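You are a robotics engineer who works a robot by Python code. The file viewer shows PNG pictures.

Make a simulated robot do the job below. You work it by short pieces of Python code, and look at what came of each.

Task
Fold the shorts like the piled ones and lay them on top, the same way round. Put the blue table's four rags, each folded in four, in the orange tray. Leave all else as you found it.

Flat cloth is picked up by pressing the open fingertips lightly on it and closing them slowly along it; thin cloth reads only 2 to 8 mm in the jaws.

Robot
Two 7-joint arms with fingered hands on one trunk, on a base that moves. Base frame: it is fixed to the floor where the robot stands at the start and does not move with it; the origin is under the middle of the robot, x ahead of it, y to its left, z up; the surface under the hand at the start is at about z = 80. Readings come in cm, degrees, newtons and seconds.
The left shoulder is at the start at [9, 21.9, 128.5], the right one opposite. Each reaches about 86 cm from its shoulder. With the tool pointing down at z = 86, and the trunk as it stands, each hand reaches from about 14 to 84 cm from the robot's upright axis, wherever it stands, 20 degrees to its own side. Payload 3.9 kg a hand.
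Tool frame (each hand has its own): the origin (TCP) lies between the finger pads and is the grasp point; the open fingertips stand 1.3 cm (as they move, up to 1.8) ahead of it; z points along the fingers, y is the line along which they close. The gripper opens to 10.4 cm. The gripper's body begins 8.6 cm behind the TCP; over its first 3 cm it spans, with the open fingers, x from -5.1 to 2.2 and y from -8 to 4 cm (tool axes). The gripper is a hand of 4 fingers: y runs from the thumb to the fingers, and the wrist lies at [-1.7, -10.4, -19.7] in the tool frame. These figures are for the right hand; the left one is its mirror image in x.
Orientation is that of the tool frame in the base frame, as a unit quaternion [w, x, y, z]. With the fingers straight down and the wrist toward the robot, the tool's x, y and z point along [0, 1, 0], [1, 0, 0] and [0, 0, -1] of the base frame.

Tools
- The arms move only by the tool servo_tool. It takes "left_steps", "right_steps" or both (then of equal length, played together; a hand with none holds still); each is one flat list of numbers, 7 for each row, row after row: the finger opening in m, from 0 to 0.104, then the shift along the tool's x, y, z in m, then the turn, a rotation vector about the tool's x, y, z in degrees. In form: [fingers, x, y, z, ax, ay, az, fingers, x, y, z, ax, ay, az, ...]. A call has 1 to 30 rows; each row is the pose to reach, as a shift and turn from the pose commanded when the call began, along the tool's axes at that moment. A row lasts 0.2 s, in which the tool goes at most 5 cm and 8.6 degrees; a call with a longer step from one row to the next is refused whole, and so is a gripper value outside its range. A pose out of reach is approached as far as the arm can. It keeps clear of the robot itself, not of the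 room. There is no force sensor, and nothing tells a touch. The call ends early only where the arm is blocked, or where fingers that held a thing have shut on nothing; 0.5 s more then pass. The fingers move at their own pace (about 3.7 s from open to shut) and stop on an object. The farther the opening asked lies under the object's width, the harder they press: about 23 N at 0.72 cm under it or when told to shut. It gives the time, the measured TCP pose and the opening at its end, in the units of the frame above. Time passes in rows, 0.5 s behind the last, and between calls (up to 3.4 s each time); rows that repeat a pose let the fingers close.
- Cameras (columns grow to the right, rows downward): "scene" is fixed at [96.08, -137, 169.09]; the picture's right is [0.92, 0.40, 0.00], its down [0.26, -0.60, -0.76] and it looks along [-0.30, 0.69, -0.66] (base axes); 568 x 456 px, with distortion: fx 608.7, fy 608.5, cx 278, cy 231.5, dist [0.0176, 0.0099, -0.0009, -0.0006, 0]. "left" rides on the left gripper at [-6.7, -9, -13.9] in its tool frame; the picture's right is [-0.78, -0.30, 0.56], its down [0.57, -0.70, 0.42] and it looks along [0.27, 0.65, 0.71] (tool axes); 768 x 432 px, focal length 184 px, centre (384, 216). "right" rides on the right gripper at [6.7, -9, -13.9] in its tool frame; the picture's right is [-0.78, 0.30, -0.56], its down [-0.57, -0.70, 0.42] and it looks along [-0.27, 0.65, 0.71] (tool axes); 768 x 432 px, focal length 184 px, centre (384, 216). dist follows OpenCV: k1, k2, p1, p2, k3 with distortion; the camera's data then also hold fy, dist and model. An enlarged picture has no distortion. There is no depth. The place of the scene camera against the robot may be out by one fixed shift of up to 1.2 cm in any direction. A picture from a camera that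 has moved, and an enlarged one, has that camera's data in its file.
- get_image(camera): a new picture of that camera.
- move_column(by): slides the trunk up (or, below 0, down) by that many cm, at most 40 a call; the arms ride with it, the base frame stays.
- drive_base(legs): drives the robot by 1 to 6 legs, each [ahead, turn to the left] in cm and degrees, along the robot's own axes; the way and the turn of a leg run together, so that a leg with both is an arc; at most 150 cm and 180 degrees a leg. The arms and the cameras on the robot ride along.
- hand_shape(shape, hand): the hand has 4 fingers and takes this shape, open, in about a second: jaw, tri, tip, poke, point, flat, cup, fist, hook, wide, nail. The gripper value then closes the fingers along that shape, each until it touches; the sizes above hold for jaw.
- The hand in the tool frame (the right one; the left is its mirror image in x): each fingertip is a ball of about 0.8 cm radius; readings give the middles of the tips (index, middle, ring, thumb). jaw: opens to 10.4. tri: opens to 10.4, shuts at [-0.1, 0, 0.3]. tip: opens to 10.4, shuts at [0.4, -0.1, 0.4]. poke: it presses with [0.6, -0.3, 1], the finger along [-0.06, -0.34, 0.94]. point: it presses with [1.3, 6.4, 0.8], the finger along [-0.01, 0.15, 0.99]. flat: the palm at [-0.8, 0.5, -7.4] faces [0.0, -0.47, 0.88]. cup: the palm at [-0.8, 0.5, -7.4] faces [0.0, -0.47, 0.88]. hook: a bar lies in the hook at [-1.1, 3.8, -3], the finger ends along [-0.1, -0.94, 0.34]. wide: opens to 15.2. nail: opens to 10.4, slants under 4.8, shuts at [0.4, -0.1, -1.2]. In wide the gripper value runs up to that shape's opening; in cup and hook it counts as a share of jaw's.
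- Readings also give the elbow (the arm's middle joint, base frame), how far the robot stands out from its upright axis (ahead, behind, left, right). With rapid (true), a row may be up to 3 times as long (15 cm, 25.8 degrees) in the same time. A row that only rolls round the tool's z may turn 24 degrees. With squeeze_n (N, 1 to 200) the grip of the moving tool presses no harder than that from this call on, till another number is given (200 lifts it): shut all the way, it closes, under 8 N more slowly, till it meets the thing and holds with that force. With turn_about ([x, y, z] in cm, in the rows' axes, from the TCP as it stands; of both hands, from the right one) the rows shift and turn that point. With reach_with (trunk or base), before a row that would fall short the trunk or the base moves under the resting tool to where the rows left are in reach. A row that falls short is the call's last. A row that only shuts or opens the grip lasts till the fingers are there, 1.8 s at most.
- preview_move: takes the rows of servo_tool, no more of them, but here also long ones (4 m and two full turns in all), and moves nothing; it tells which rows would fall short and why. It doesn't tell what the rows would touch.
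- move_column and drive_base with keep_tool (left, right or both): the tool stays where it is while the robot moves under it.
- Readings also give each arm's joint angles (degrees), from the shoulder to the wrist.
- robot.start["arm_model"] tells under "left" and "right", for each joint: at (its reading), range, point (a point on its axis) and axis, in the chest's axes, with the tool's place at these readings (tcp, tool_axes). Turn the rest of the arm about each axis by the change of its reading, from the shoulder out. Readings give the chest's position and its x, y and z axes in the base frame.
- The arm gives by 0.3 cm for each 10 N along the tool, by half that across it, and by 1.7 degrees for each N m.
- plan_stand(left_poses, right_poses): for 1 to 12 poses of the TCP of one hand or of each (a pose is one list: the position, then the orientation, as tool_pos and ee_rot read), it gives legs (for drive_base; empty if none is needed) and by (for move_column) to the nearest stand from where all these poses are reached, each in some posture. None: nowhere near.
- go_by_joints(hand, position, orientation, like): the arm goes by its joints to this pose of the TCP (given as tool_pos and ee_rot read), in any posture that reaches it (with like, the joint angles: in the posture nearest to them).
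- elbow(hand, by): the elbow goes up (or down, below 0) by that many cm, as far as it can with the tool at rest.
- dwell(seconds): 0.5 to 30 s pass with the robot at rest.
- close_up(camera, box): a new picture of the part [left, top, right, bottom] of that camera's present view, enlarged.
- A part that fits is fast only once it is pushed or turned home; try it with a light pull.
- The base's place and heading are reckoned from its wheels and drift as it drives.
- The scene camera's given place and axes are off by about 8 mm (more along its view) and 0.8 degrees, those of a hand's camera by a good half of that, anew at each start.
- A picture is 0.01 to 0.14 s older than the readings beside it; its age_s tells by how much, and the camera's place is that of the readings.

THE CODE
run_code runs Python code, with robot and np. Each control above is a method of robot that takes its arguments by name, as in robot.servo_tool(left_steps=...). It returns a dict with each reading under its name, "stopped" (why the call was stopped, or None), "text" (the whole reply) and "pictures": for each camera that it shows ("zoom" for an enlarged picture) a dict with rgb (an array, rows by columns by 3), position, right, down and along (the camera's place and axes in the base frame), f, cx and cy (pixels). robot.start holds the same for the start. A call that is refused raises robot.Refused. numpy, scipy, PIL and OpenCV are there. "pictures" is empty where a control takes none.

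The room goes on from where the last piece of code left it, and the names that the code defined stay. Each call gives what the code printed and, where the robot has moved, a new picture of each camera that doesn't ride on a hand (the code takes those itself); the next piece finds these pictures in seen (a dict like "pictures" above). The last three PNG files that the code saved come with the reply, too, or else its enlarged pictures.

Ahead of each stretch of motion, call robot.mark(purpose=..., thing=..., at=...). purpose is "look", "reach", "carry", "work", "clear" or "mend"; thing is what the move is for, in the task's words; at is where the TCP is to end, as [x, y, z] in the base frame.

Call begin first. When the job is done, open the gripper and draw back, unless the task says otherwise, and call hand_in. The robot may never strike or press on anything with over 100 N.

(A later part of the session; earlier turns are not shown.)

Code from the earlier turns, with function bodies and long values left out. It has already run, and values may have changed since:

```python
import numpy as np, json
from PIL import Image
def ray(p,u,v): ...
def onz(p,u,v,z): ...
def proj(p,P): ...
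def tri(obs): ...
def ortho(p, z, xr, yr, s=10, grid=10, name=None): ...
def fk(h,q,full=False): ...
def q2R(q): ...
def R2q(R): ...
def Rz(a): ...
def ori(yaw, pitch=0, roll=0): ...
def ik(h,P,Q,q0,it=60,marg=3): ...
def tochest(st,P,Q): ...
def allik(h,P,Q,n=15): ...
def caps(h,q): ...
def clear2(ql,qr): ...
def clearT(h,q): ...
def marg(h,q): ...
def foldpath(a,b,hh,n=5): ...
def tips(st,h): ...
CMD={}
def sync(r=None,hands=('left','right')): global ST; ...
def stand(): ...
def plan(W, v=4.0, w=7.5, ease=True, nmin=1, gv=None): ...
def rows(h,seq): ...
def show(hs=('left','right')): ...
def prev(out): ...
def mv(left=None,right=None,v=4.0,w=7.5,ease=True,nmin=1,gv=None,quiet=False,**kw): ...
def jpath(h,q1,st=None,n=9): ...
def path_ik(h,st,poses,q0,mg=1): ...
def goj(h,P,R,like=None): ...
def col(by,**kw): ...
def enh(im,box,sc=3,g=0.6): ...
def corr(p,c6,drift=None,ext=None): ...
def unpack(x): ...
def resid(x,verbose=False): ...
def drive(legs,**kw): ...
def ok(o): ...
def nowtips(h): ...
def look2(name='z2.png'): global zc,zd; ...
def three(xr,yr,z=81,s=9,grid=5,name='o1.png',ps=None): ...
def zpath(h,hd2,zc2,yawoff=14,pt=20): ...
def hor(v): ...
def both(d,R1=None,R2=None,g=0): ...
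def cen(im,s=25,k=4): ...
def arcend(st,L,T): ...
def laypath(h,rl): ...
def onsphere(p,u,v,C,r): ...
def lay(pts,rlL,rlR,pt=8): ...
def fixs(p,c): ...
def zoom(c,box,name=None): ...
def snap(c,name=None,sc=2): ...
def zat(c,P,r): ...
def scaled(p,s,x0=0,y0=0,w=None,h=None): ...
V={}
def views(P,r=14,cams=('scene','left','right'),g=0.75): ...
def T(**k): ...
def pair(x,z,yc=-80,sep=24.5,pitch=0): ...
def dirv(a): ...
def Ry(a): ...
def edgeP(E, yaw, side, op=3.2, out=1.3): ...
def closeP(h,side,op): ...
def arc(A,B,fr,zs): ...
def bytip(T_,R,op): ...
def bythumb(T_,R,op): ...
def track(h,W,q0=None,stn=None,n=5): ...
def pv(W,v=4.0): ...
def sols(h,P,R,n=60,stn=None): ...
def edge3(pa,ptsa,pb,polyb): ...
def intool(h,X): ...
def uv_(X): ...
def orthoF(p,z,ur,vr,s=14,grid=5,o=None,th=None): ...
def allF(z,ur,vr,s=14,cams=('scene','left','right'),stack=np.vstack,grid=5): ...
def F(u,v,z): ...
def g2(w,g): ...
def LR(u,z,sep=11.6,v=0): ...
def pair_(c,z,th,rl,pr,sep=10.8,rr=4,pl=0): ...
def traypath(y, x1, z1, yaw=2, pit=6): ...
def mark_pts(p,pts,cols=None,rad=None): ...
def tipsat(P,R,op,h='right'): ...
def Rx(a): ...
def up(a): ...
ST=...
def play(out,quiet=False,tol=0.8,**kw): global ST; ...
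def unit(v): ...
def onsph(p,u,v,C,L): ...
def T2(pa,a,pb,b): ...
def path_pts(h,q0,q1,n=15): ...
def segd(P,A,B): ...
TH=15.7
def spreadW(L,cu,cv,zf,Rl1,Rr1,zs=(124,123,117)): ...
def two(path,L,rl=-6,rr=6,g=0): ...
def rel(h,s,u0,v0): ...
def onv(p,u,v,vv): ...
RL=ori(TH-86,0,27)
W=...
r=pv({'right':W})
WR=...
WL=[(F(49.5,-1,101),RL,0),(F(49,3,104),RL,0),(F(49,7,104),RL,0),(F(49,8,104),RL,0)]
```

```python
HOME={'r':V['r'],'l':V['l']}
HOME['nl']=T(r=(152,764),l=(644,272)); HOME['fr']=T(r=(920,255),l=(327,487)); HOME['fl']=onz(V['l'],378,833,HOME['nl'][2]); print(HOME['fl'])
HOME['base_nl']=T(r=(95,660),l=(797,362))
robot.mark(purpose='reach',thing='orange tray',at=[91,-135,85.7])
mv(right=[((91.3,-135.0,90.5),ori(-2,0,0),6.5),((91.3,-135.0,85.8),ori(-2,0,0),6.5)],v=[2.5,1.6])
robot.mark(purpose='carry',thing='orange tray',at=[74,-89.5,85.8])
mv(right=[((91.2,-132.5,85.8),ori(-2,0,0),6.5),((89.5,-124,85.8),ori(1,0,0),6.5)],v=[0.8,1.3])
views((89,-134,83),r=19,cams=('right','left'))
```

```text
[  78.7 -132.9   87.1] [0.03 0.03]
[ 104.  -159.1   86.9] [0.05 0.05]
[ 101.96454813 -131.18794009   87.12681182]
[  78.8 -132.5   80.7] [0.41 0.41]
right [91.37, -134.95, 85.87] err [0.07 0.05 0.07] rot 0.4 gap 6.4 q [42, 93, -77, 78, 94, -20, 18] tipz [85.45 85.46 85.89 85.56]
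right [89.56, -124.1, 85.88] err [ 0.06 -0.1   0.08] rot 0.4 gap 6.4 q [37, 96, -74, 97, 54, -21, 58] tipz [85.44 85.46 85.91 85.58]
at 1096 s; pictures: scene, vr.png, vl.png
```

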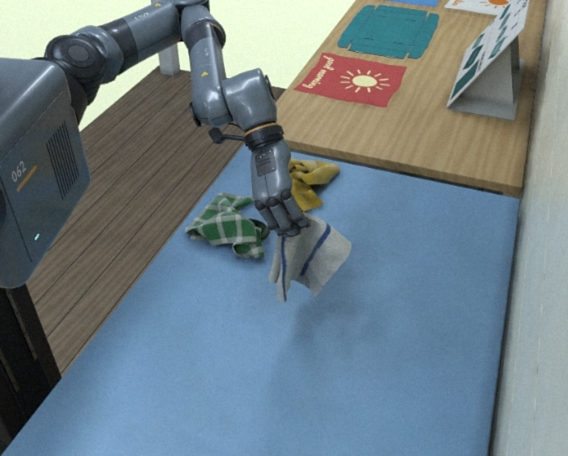

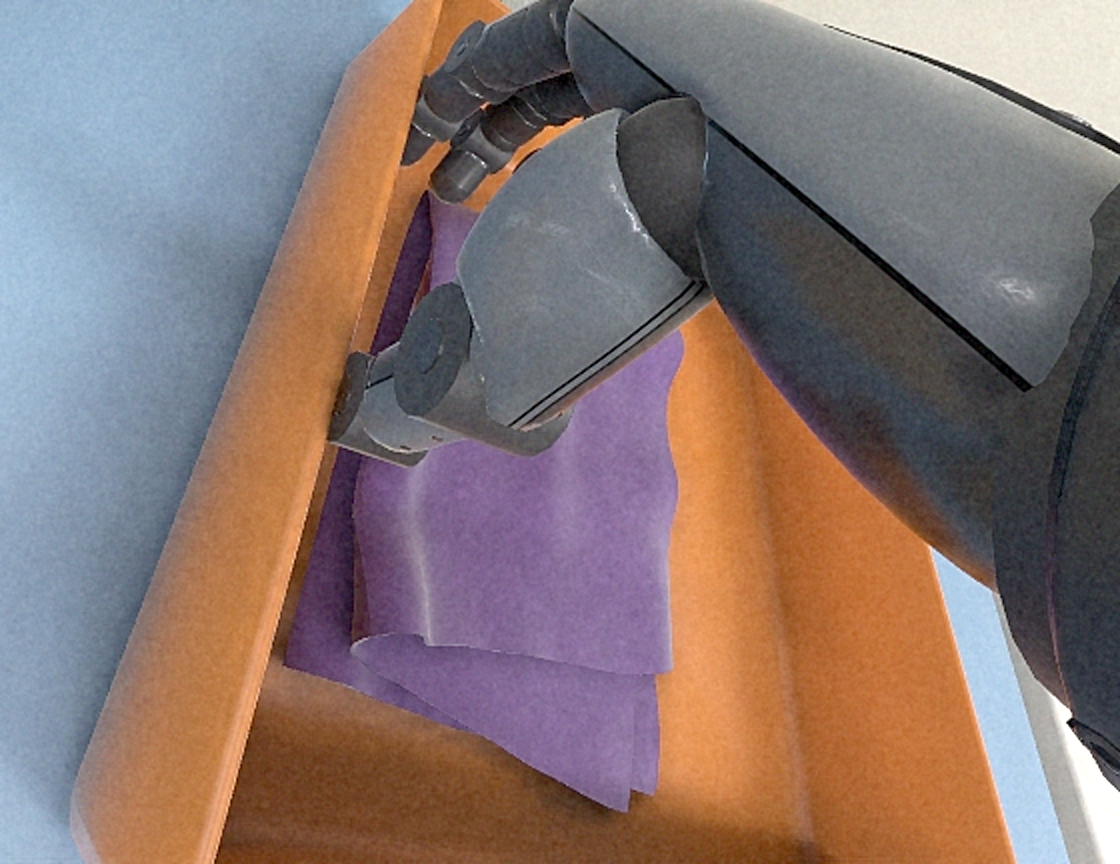

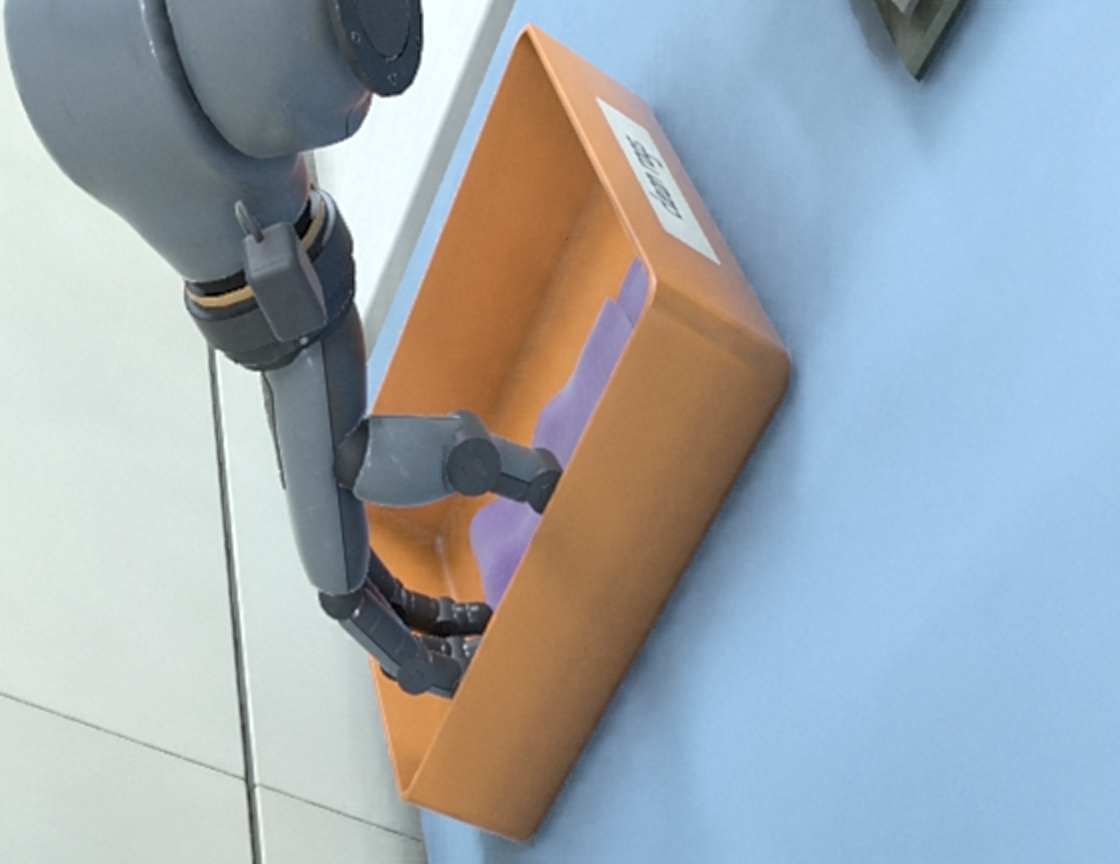

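```python
mv(right=[((83,-108,85.8),ori(6,0,0),6.5),((75,-89.5,85.8),ori(7,0,0),6.5)],v=2.0)
robot.mark(purpose='clear',thing='orange tray',at=[76,-92,97])
mv(right=[((75.1,-90.3,87),ori(7,0,0),6.5),((75,-91,92),ori(7,0,0),6),((75,-90,97),ori(10,0,0),5)],v=2.2)
views((77,-102,83),r=17,cams=('right','left'))
Image.fromarray(np.hstack([ortho(V['r'],87.1,(60,94),(-120,-84),s=18,grid=5),ortho(V['l'],87.1,(60,94),(-120,-84),s=18,grid=5)])).save('o1.png')
```

```text
right [74.89, -89.56, 85.77] err [-0.11 -0.06 -0.03] rot 0.2 gap 6.44 q [41, 71, -74, 130, 19, -70, 94] tipz [85.33 85.34 85.76 85.48]
right [74.96, -90.08, 97.02] err [-0.04 -0.08  0.02] rot 0.4 gap 5.04 q [49, 82, -65, 140, 38, -73, 86] tipz [96.61 96.59 97.03 96.75]
at 1103 s; pictures: scene, vr.png, vl.png, o1.png
```

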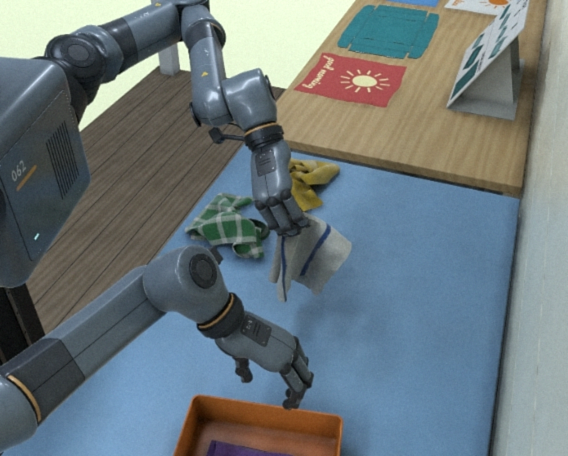

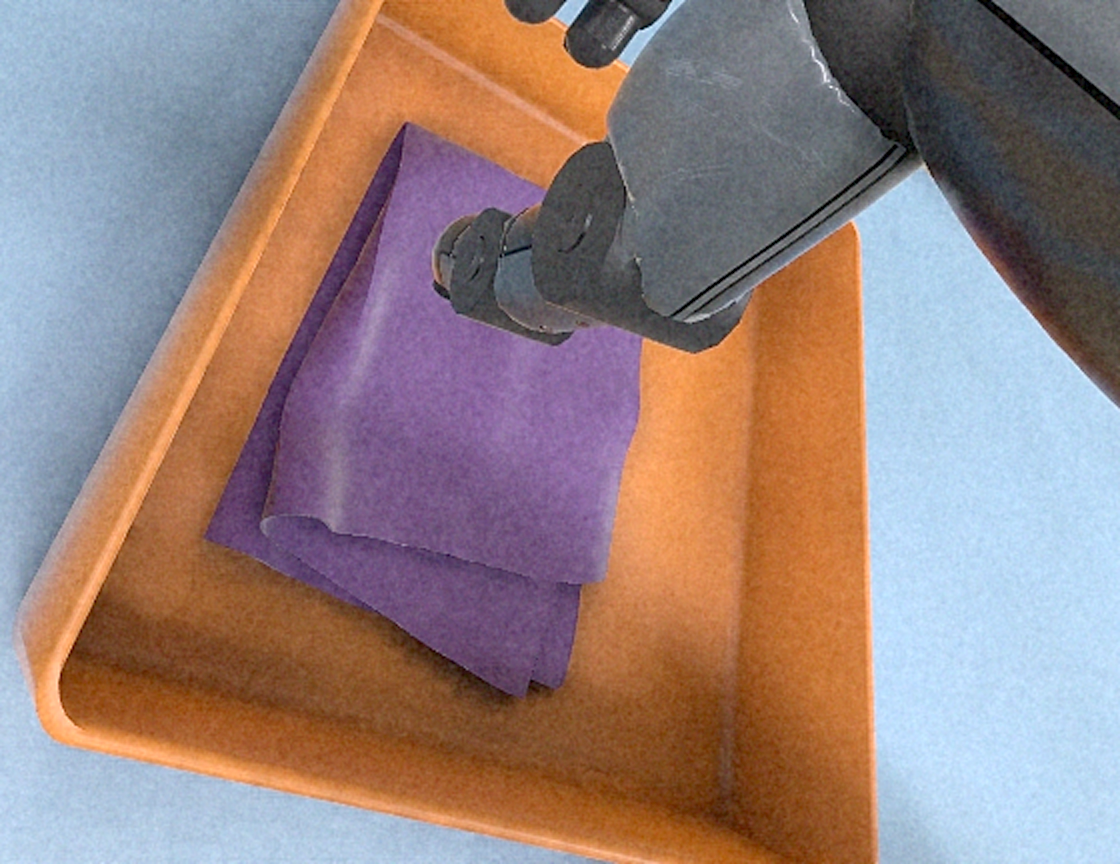

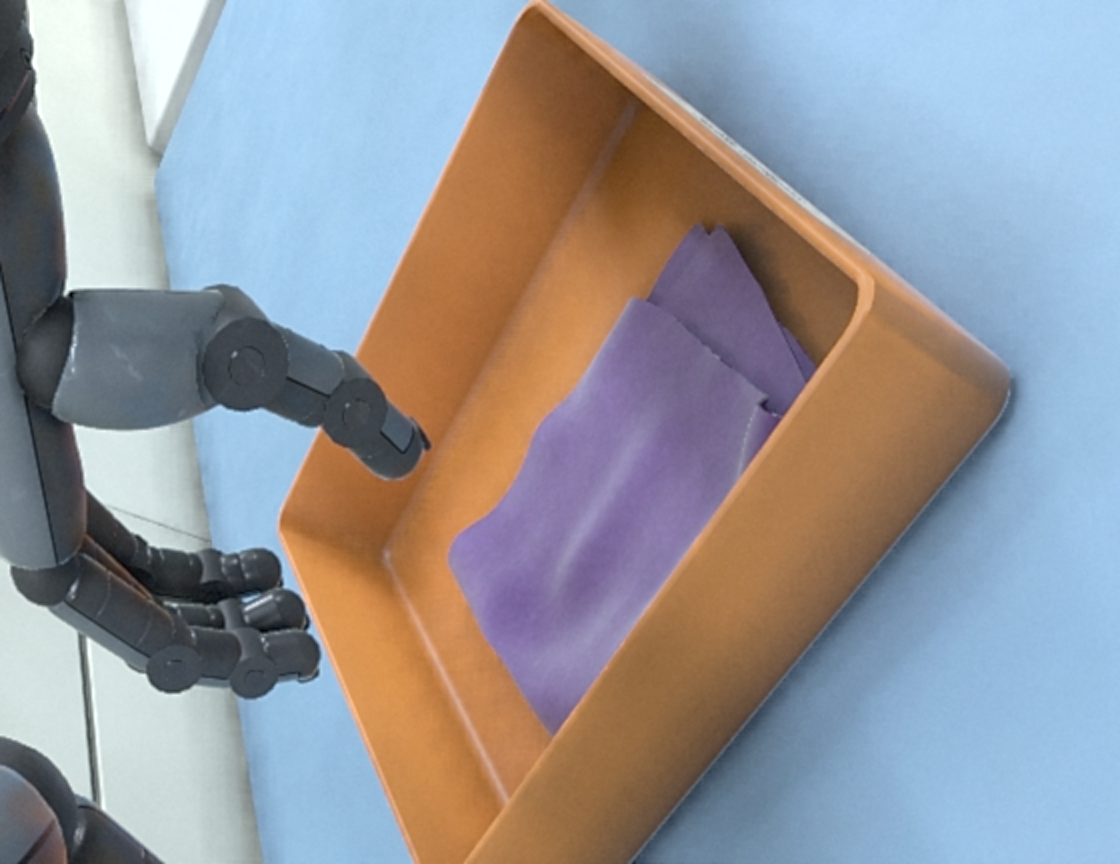

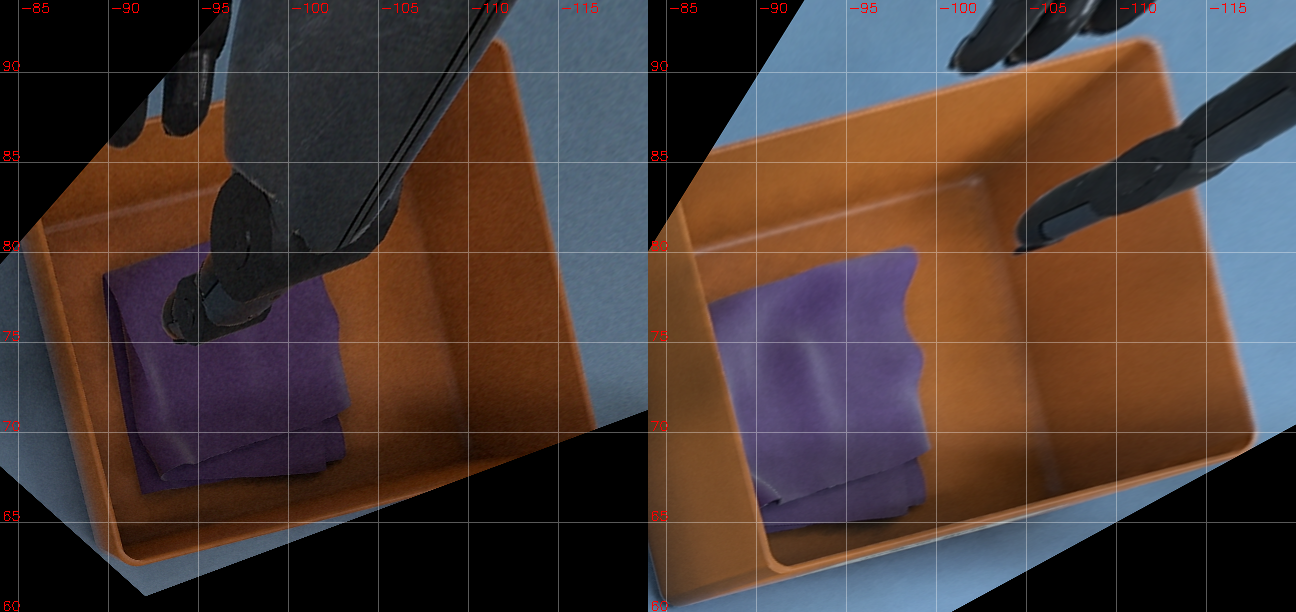

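```python
TA=13.5; TU,TV=dirv(TA),dirv(TA+90); TC=np.array([77.2,-101.4,0.])
def G(u,v,z): return TC+u*TU+v*TV+np.array([0,0,z])
def g_(X): d=np.array(X)-TC; return np.array([d@TU,d@TV,X[2]]).round(1)
for n,a,b in [('p1',(606,581),(634,297)),('p2',(525,697),(720,227)),('p3',(560,688),(698,224)),('kink',(332,530),(765,402)),('nl',(60,738),(868,280)),('fr',(858,226),(280,522))]:
    print(n,g_(T(r=a,l=b)))
Image.fromarray(np.hstack([orthoF(V['r'],82.0,(-13,13),(-15,15),s=24,grid=2,o=TC,th=TA),orthoF(V['l'],82.0,(-13,13),(-15,15),s=24,grid=2,o=TC,th=TA)])).save('o1.png')
```

```text
[  73.1 -108.8   80.6] [0.17 0.17]
p1 [-5.7 -6.2 80.6]
[  68.6 -106.7   81. ] [0.14 0.14]
p2 [-9.6 -3.1 81. ]
[  69.4 -108.1   80.9] [0.17 0.17]
p3 [-9.2 -4.7 80.9]
[ 68.8 -96.8  82. ] [0.12 0.12]
kink [-7.1  6.4 82. ]
[ 62.5 -91.8  86.8] [0.11 0.11]
nl [-12.1  12.8  86.8]
[  92.2 -112.3   86.8] [0.07 0.07]
fr [ 12.  -14.1  86.8]
at 1103 s; pictures: o1.png
```

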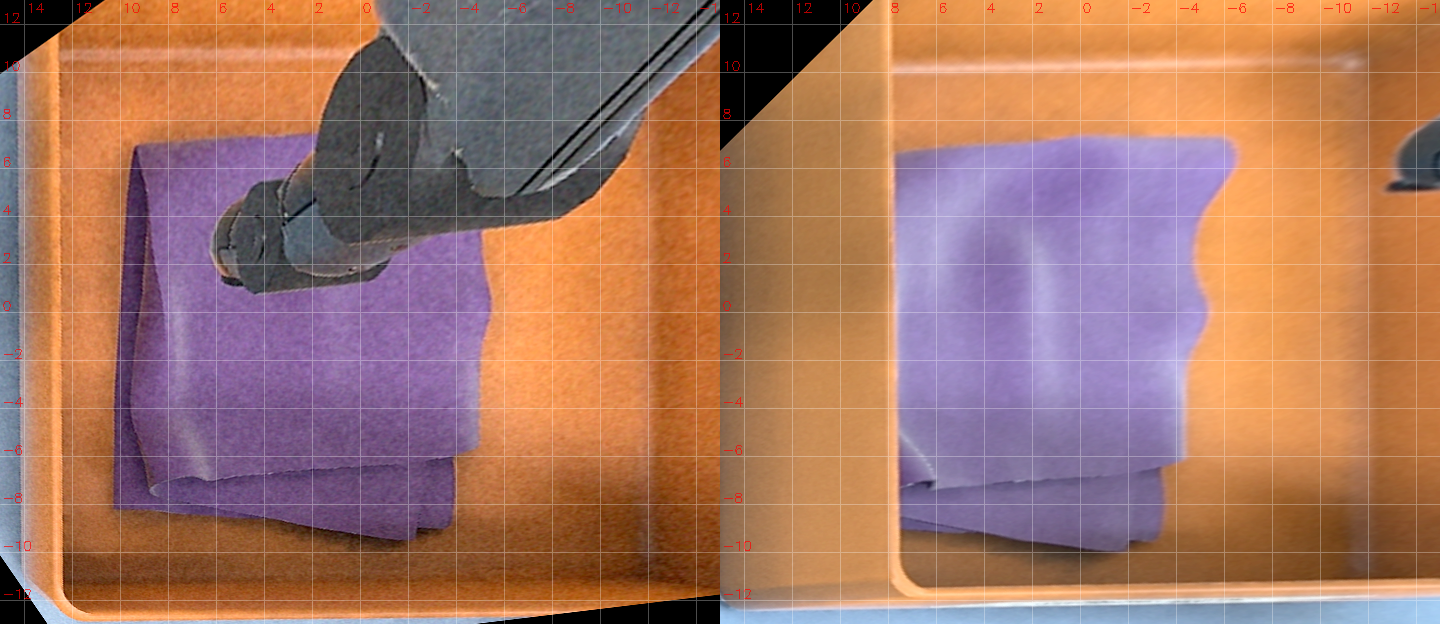

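```python
Rp=ori(TA-19,0,0)
Tt=G(-7.9,0.4,0)
def at_(z,op): return bythumb(Tt+up(z),Rp,op)
robot.mark(purpose='mend',thing='purple rag',at=list(at_(82.3,5)[0]))
mv(right=[at_(89,5.0),at_(82.9,5.0)],v=[2.5,1.5])
z=82.9
while ST['right_tool_pos'][2]-CMD['right'][0][2]<0.07 and z>81.6:
    z-=0.3; mv(right=[at_(z,5.0)],v=0.3,ease=False)
print(z); views(G(-4,0,82),r=9,cams=('right','left'))
```

```text
right [72.74, -103.24, 83.23] err [ 0.03 -0.07  0.03] rot 0.5 gap 5.04 q [1, 82, -45, 133, 11, -63, 94] tipz [82.83 82.8  83.24 82.96]
right [72.75, -103.26, 82.9] err [ 0.04 -0.09  0.  ] rot 0.5 gap 5.04 q [1, 82, -45, 133, 10, -63, 94] tipz [82.5  82.47 82.91 82.63]
right [72.71, -103.32, 82.6] err [ 0.   -0.15 -0.  ] rot 0.5 gap 5.04 q [1, 81, -45, 132, 10, -63, 94] tipz [82.2  82.17 82.61 82.33]
right [72.7, -103.22, 82.47] err [-0.01 -0.05  0.17] rot 0.6 gap 5.04 q [1, 81, -46, 132, 9, -63, 94] tipz [82.07 82.23 82.49 82.2 ]
82.00000000000001
at 1108 s; pictures: scene, vr.png, vl.png
```

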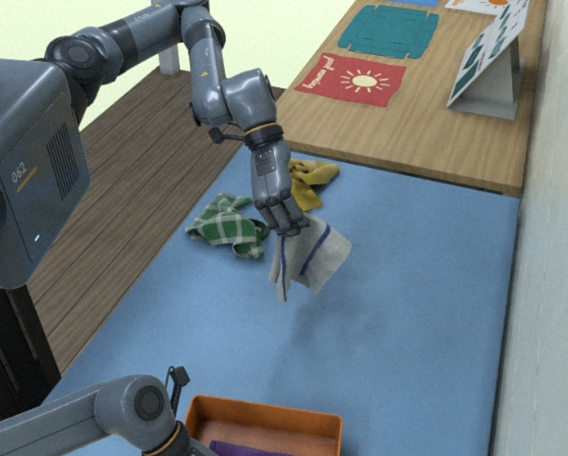

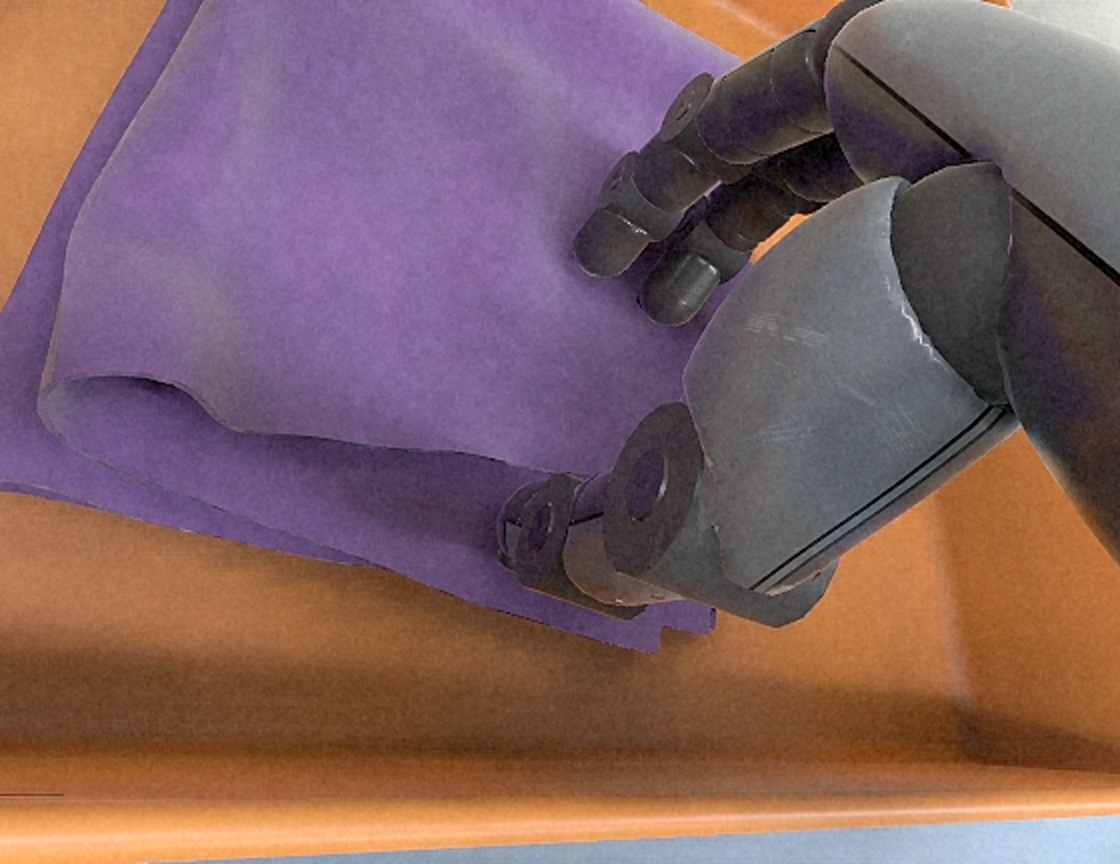

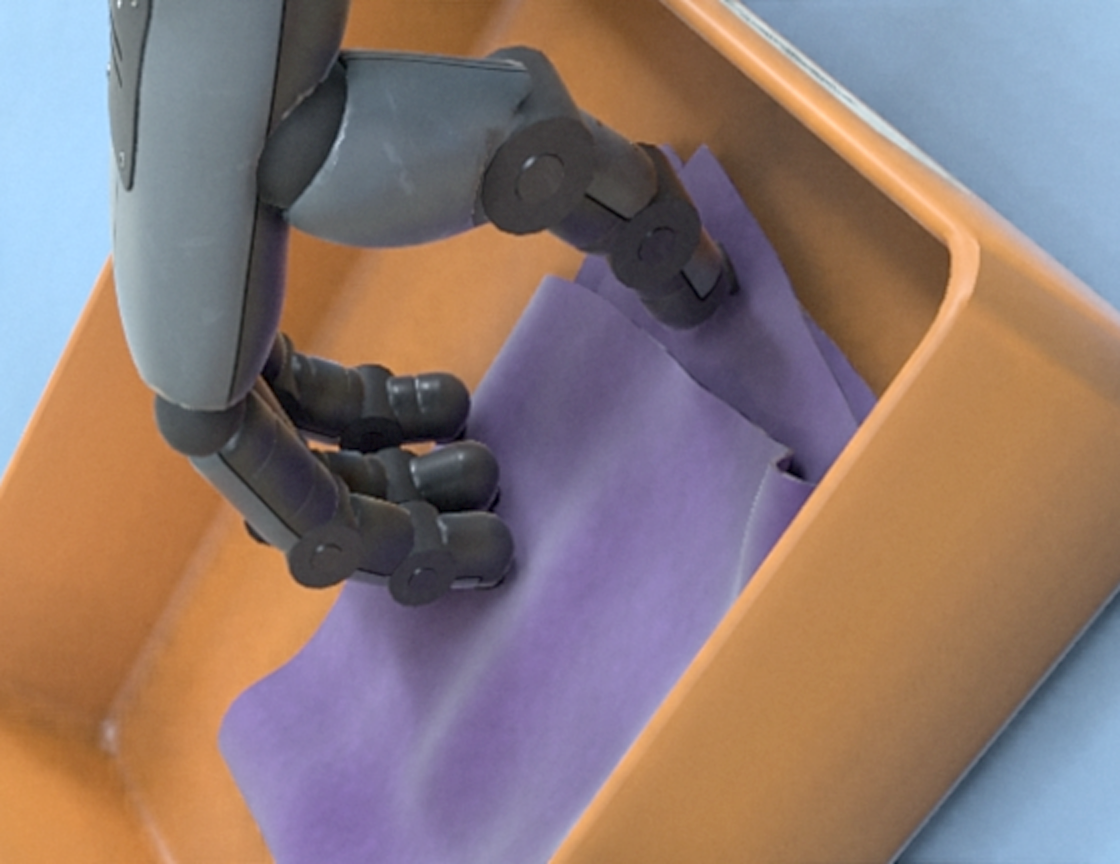

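```python
Rp=ori(TA-19,3,0)
mv(right=[at_(81.8,5.0)],v=0.3,ease=False)
mv(right=[at_(81.85,2.7)],v=0.2,gv=0.35,ease=False)
views(G(-4,0,82),r=9,cams=('right','left'))
```

```text
right [72.65, -103.23, 82.5] err [-0.04 -0.06  0.23] rot 0.4 gap 5.0 q [0, 80, -46, 132, 4, -63, 96] tipz [82.25 82.24 82.67 82.07]
right [71.62, -103.1, 82.5] err [ 0.07 -0.04  0.24] rot 0.4 gap 2.72 q [-2, 81, -46, 134, 3, -64, 97] tipz [82.16 82.22 82.44 82.08]
at 1111 s; pictures: scene, vr.png, vl.png
```

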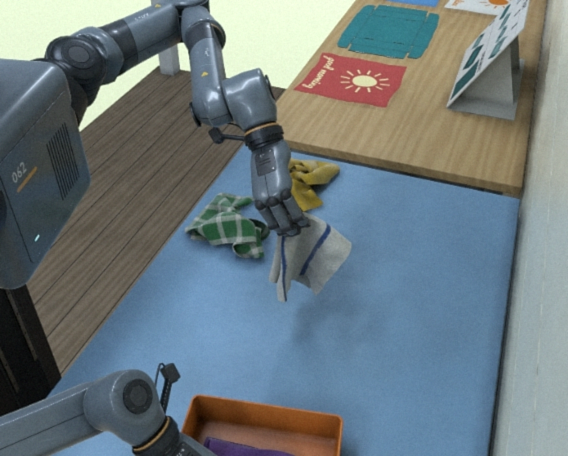

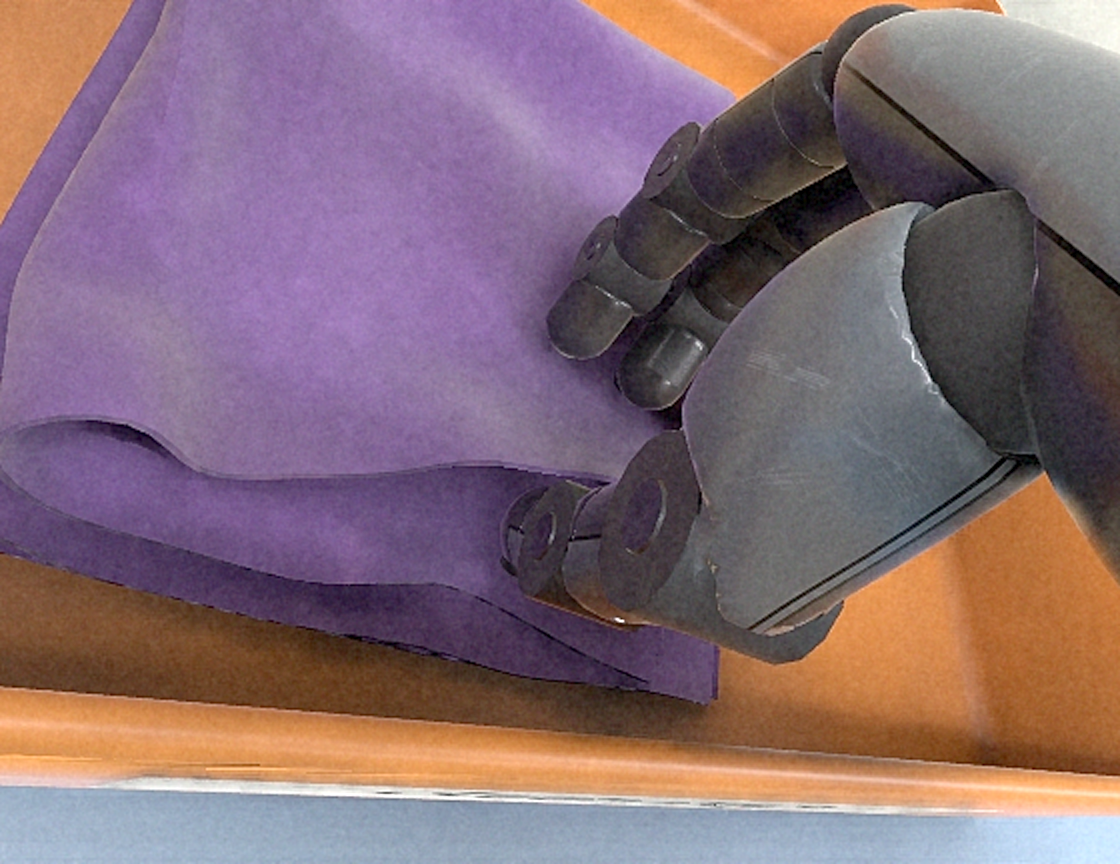

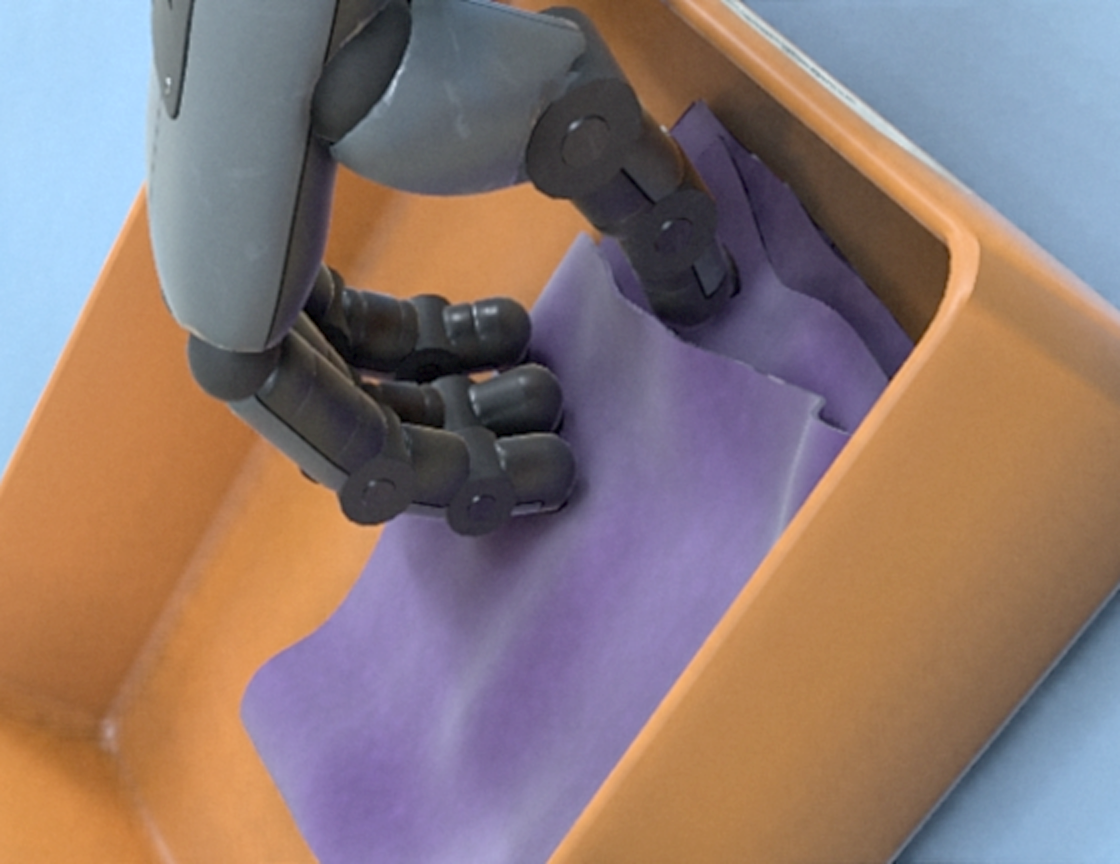

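```python
robot.mark(purpose='clear',thing='purple rag',at=list(G(-1,6,97)))
P0=CMD['right'][0]
mv(right=[(P0+up(2),Rp,2.7),(P0+up(7)+TU*1,Rp,3),(G(0,12,99),ori(TA+10,0,0),3.2)],v=[1,2.5,3])
views(G(0,0,82),r=15,cams=('right','left'))
Image.fromarray(np.hstack([orthoF(V['r'],81.7,(-13,13),(-15,15),s=24,grid=2,o=TC,th=TA),orthoF(V['l'],81.7,(-13,13),(-15,15),s=24,grid=2,o=TC,th=TA)])).save('o1.png')
```

```text
right [74.33, -89.76, 99.05] err [-0.07 -0.03  0.05] rot 0.4 gap 3.28 q [25, 71, -34, 140, 41, -77, 59] tipz [98.73 98.64 98.96 98.74]
at 1114 s; pictures: scene, vr.png, vl.png, o1.png
```

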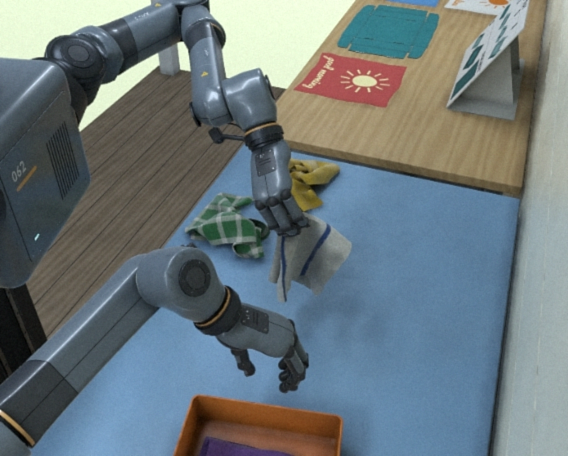

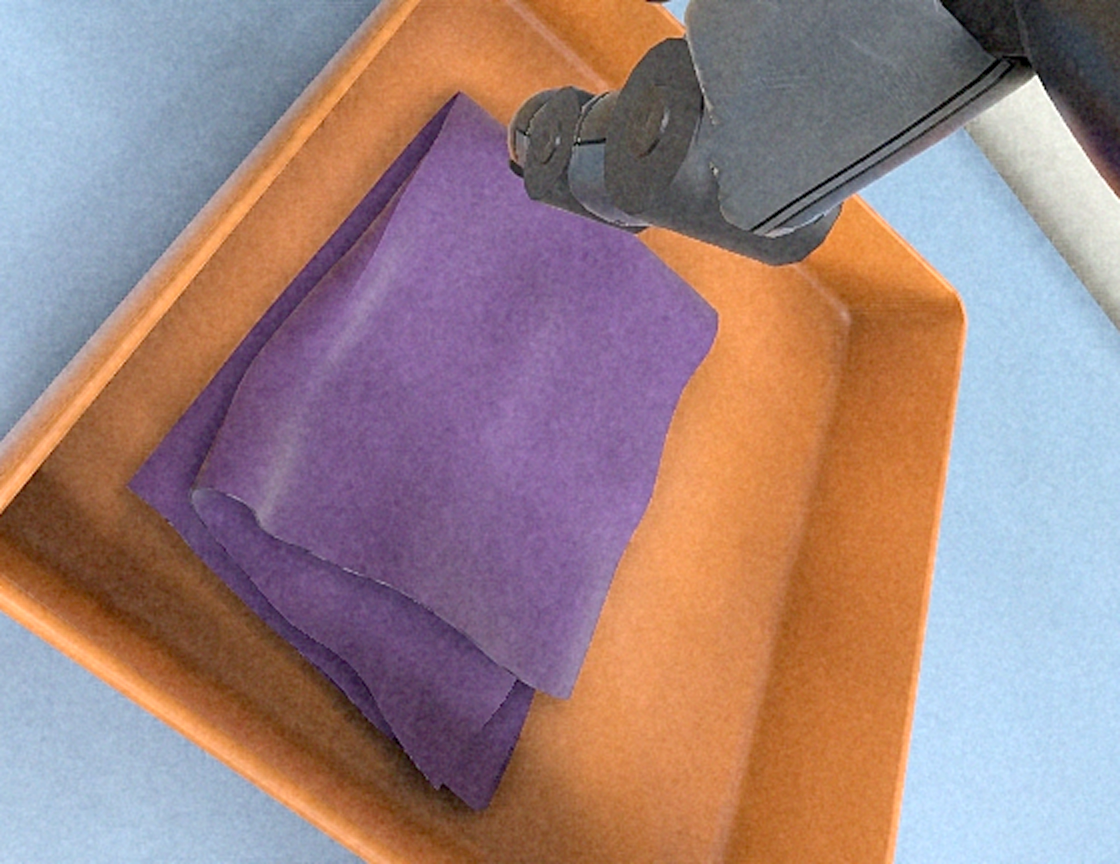

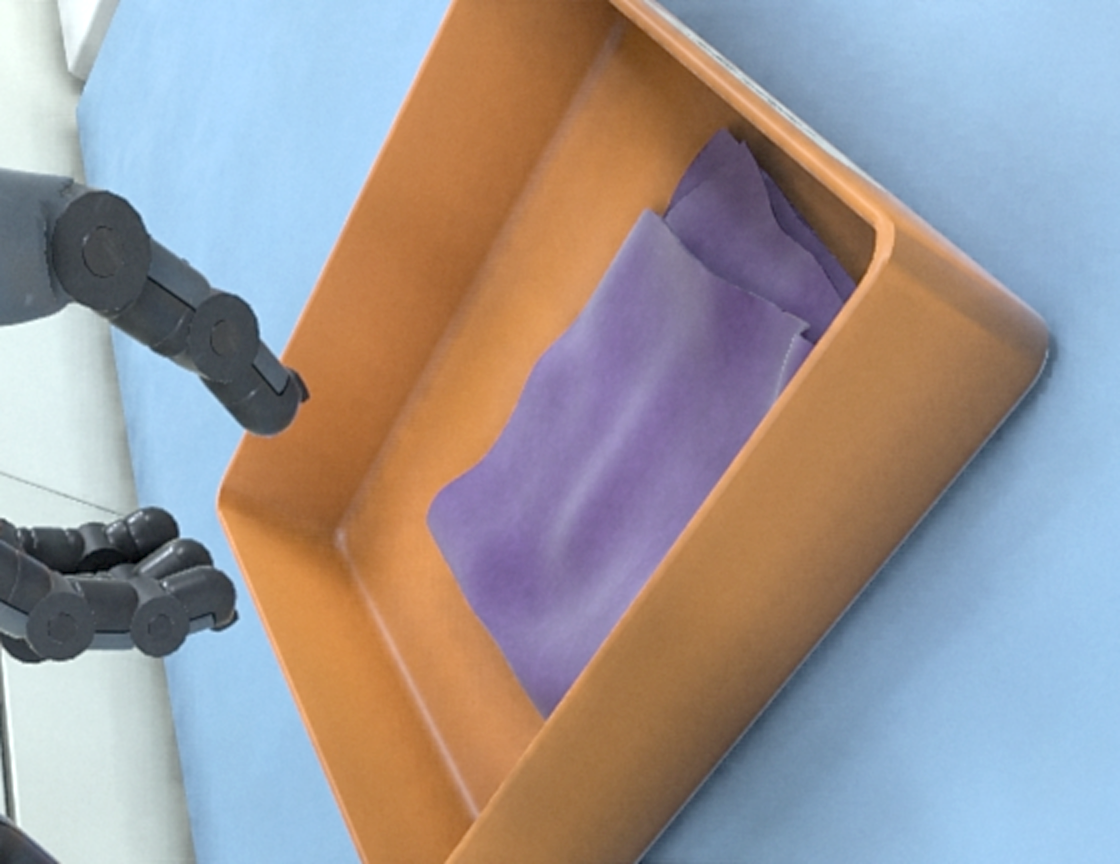

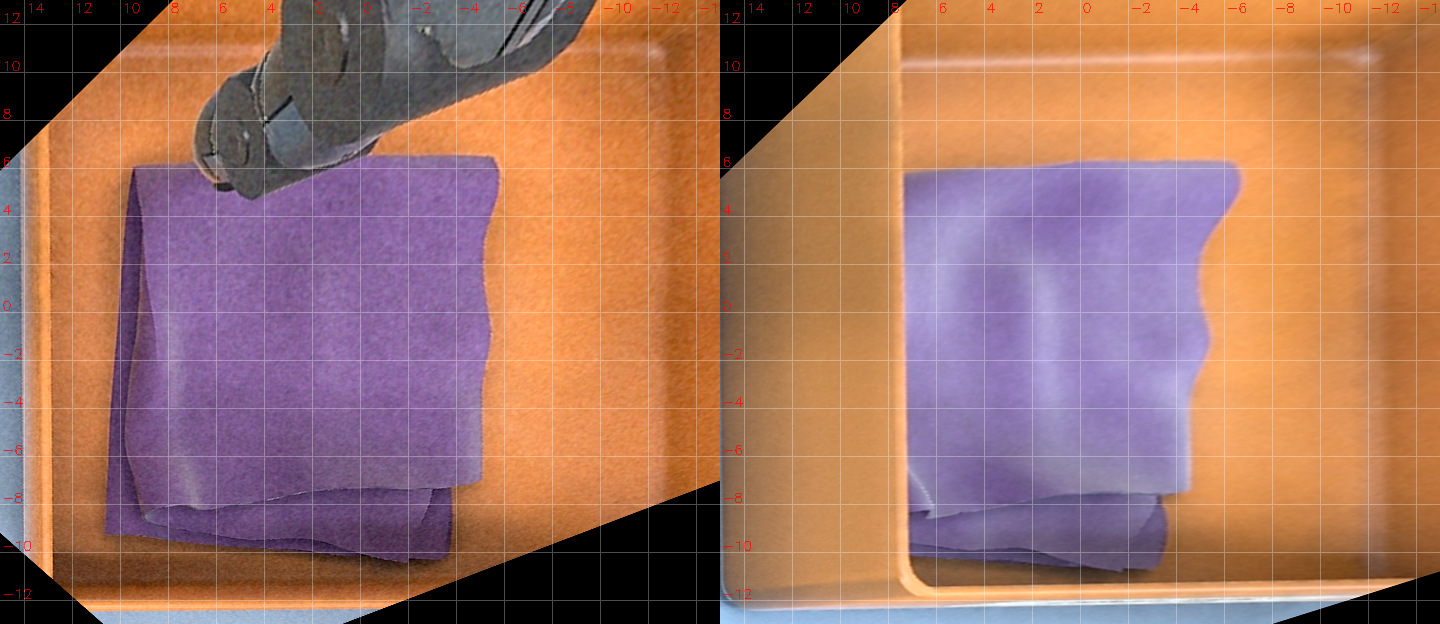

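```python
Rp=ori(TA+45,1,0); Tt=G(-5.7,-3.6,0)
WR=[at_(92,3.0),at_(85,3.0),at_(81.9,3.0)]
WL=[(F(48,18,105),RL,0),(F(47,27,106),RL,0),(F(47,28,106),RL,0)]
track('left',WL); track('right',WR)
robot.mark(purpose='mend',thing='purple rag',at=list(WR[-1][0]))
mv(left=WL,right=WR,v=[3,2.5,1.1])
mv(right=[(None,None,0),(None,None,0)],gv=0.35,ease=False)
views(G(-4,-2,82),r=8,cams=('right',))
```

```text
left [ 64. -56. 105.] [ 16  85  -9 140  91 -52 -39] 0.0
left [ 60. -47. 106.] [ -9  81  20 134 104 -62 -57] 0.0
left [ 60. -46. 106.] [ -9  78  22 133 104 -65 -59] 0.0
right [  74. -104.   92.] [-26  95   8 130  92 -35 -13] 0.0
right [  74. -104.   85.] [-13  87 -14 126  80 -33 -13] 0.0
right [  74. -104.   82.] [-10  83 -21 123  76 -32 -14] 0.0
left [59.81, -46.31, 106.14] err [-0.06 -0.08  0.14] rot 0.6 gap 0.48 q [56, 119, -54, 135, 135, -38, -76] tipz [105.4  106.3  107.42 106.12]
right [73.73, -104.29, 82.52] err [ 0.03 -0.02  0.28] rot 0.3 gap 2.96 q [-11, 80, -18, 123, 75, -35, -15] tipz [82.23 82.17 82.45 82.18]
right [73.68, -104.32, 82.33] err [-0.02 -0.05  0.09] rot 0.2 gap 0.24 q [-11, 80, -18, 123, 75, -35, -15] tipz [82.08 82.06 82.25 82.32]
at 1121 s; pictures: scene, vr.png
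```

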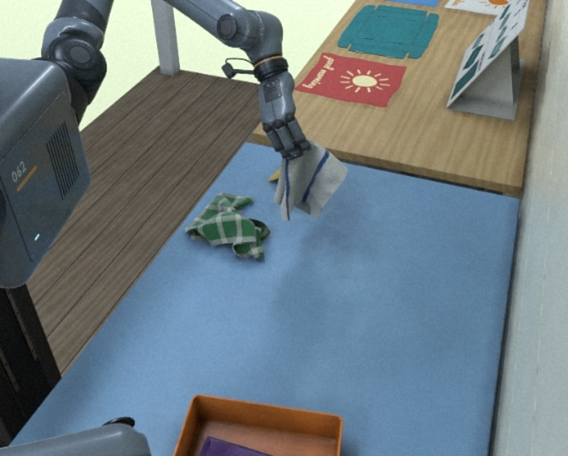

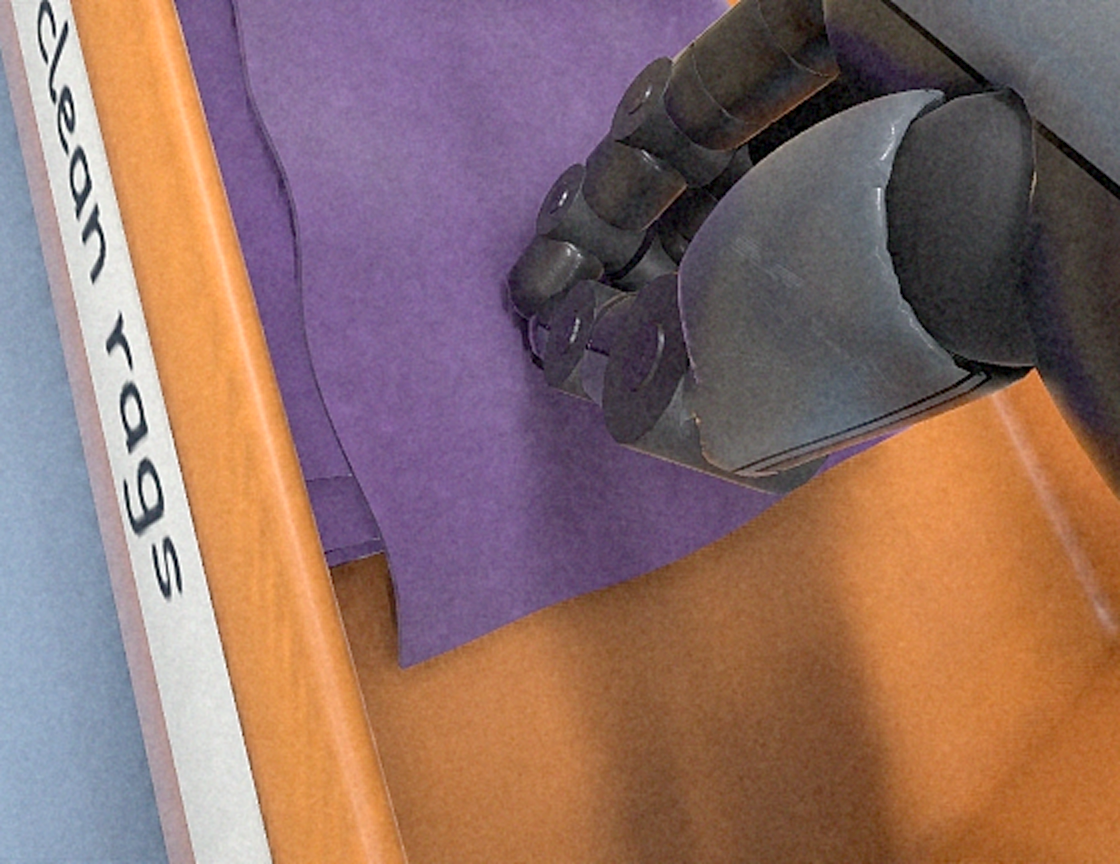

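```python
for pt in [(402,666),(560,600),(740,520),(900,435),(385,540),(310,360),(330,565)]: print(pt,g_(onz(V['r'],*pt,81.6)))
print([g_(t) for t in tips(ST,'right')])
```

```text
(402, 666) [-8.5 -5.8 81.6]
(560, 600) [-5.5 -6.  81.6]
(740, 520) [-0.8 -6.2 81.6]
(900, 435) [ 5.5 -6.1 81.6]
(385, 540) [-8.3 -4.1 81.6]
(310, 360) [-8.7 -1.1 81.6]
(330, 565) [-9.2 -4.1 81.6]
[array([-4. , -1. , 82.1]), array([-2.9, -2.3, 82.1]), array([-1.6, -3.8, 82.3]), array([-4.1, -2. , 82.3])]
at 1121 s; pictures: none, as the robot has not moved
```

```python
R0=Rp; P0=CMD['right'][0]
Rp=ori(TA+88,5,0); Tt=G(-6.5,-7.3,0)
robot.mark(purpose='mend',thing='purple rag',at=list(at_(81.5,3)[0]))
mv(right=[(P0+up(1.8),R0,1.5),at_(84.3,3.0),at_(81.55,3.0)],v=[1,1.5,1],gv=0.6)
Rp=ori(TA+88,8,0)
mv(right=[at_(81.5,0.4)[:2]+(0,),(None,None,0)],v=0.25,gv=0.4,ease=False)
views(G(-5,-6,82),r=8,cams=('right',))
```

```text
right [72.15, -107.86, 82.35] err [ 0.02 -0.06  0.3 ] rot 0.3 gap 3.08 q [-1, 74, -14, 105, 112, -68, -80] tipz [82.19 82.12 82.55 81.8 ]
right [72.42, -109.13, 82.25] err [ 0.03 -0.04  0.31] rot 0.4 gap 0.84 q [-2, 72, -12, 100, 116, -71, -85] tipz [81.98 82.09 82.23 82.3 ]
at 1126 s; pictures: scene, vr.png
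```

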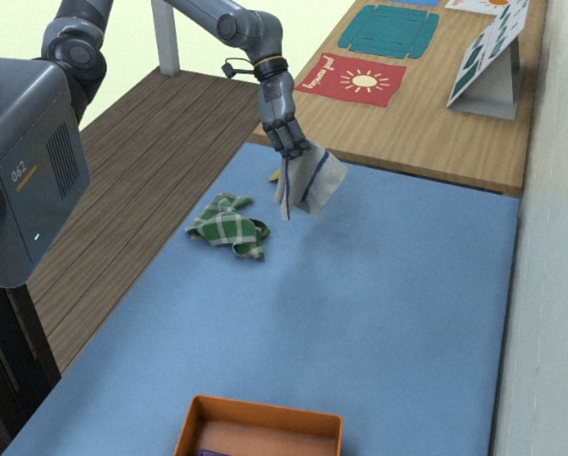

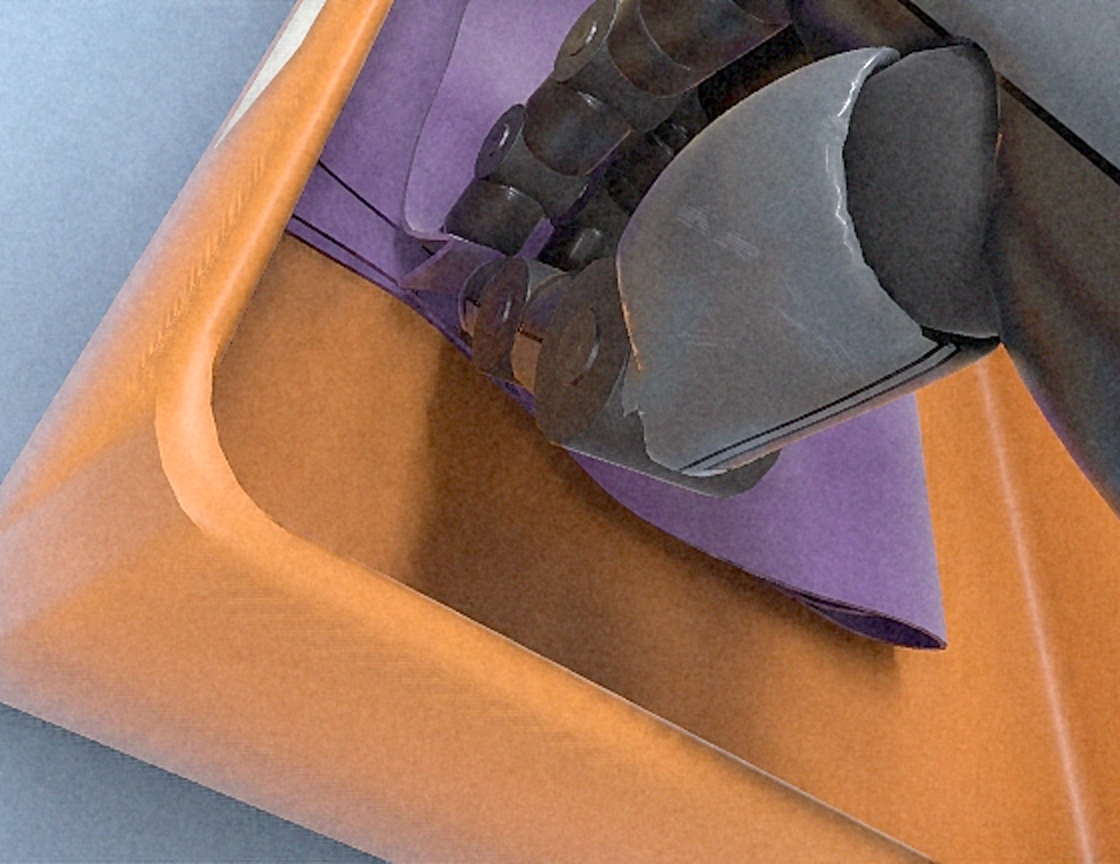

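```python
P0=CMD['right'][0]
robot.mark(purpose='mend',thing='purple rag',at=list(F(58,-8,122)))
W=[(P0+up(3),Rp,0),(G(-2,-3,95),ori(TA+80,5,0),0),(G(3,3,112),ori(TA+65,10,10),0),(F(56,-17,124),ori(TA+55,15,20),0)]
track('right',W)
mv(right=W,v=[1.2,2.5,3,3])
views(F(54,-20,104),r=26,cams=('scene','left','right'))
```

```text
right [  72. -109.   85.] [ -5  69  -3 103 112 -77 -80] 0.0
right [  76. -105.   95.] [  3  73   1 111 110 -76 -58] 0.0
right [ 79. -98. 112.] [ 29  74  -2 106 117 -82 -26] 0.0
right [ 81. -87. 124.] [ 55  65 -13  99 114 -81  -2] 0.0
right [80.65, -87.05, 124.0] err [-0.06  0.06  0.  ] rot 0.1 gap 0.48 q [59, 71, -20, 99, 120, -76, -4] tipz [124.25 123.46 123.06 124.03]
at 1133 s; pictures: scene, vs.png, vl.png, vr.png
```

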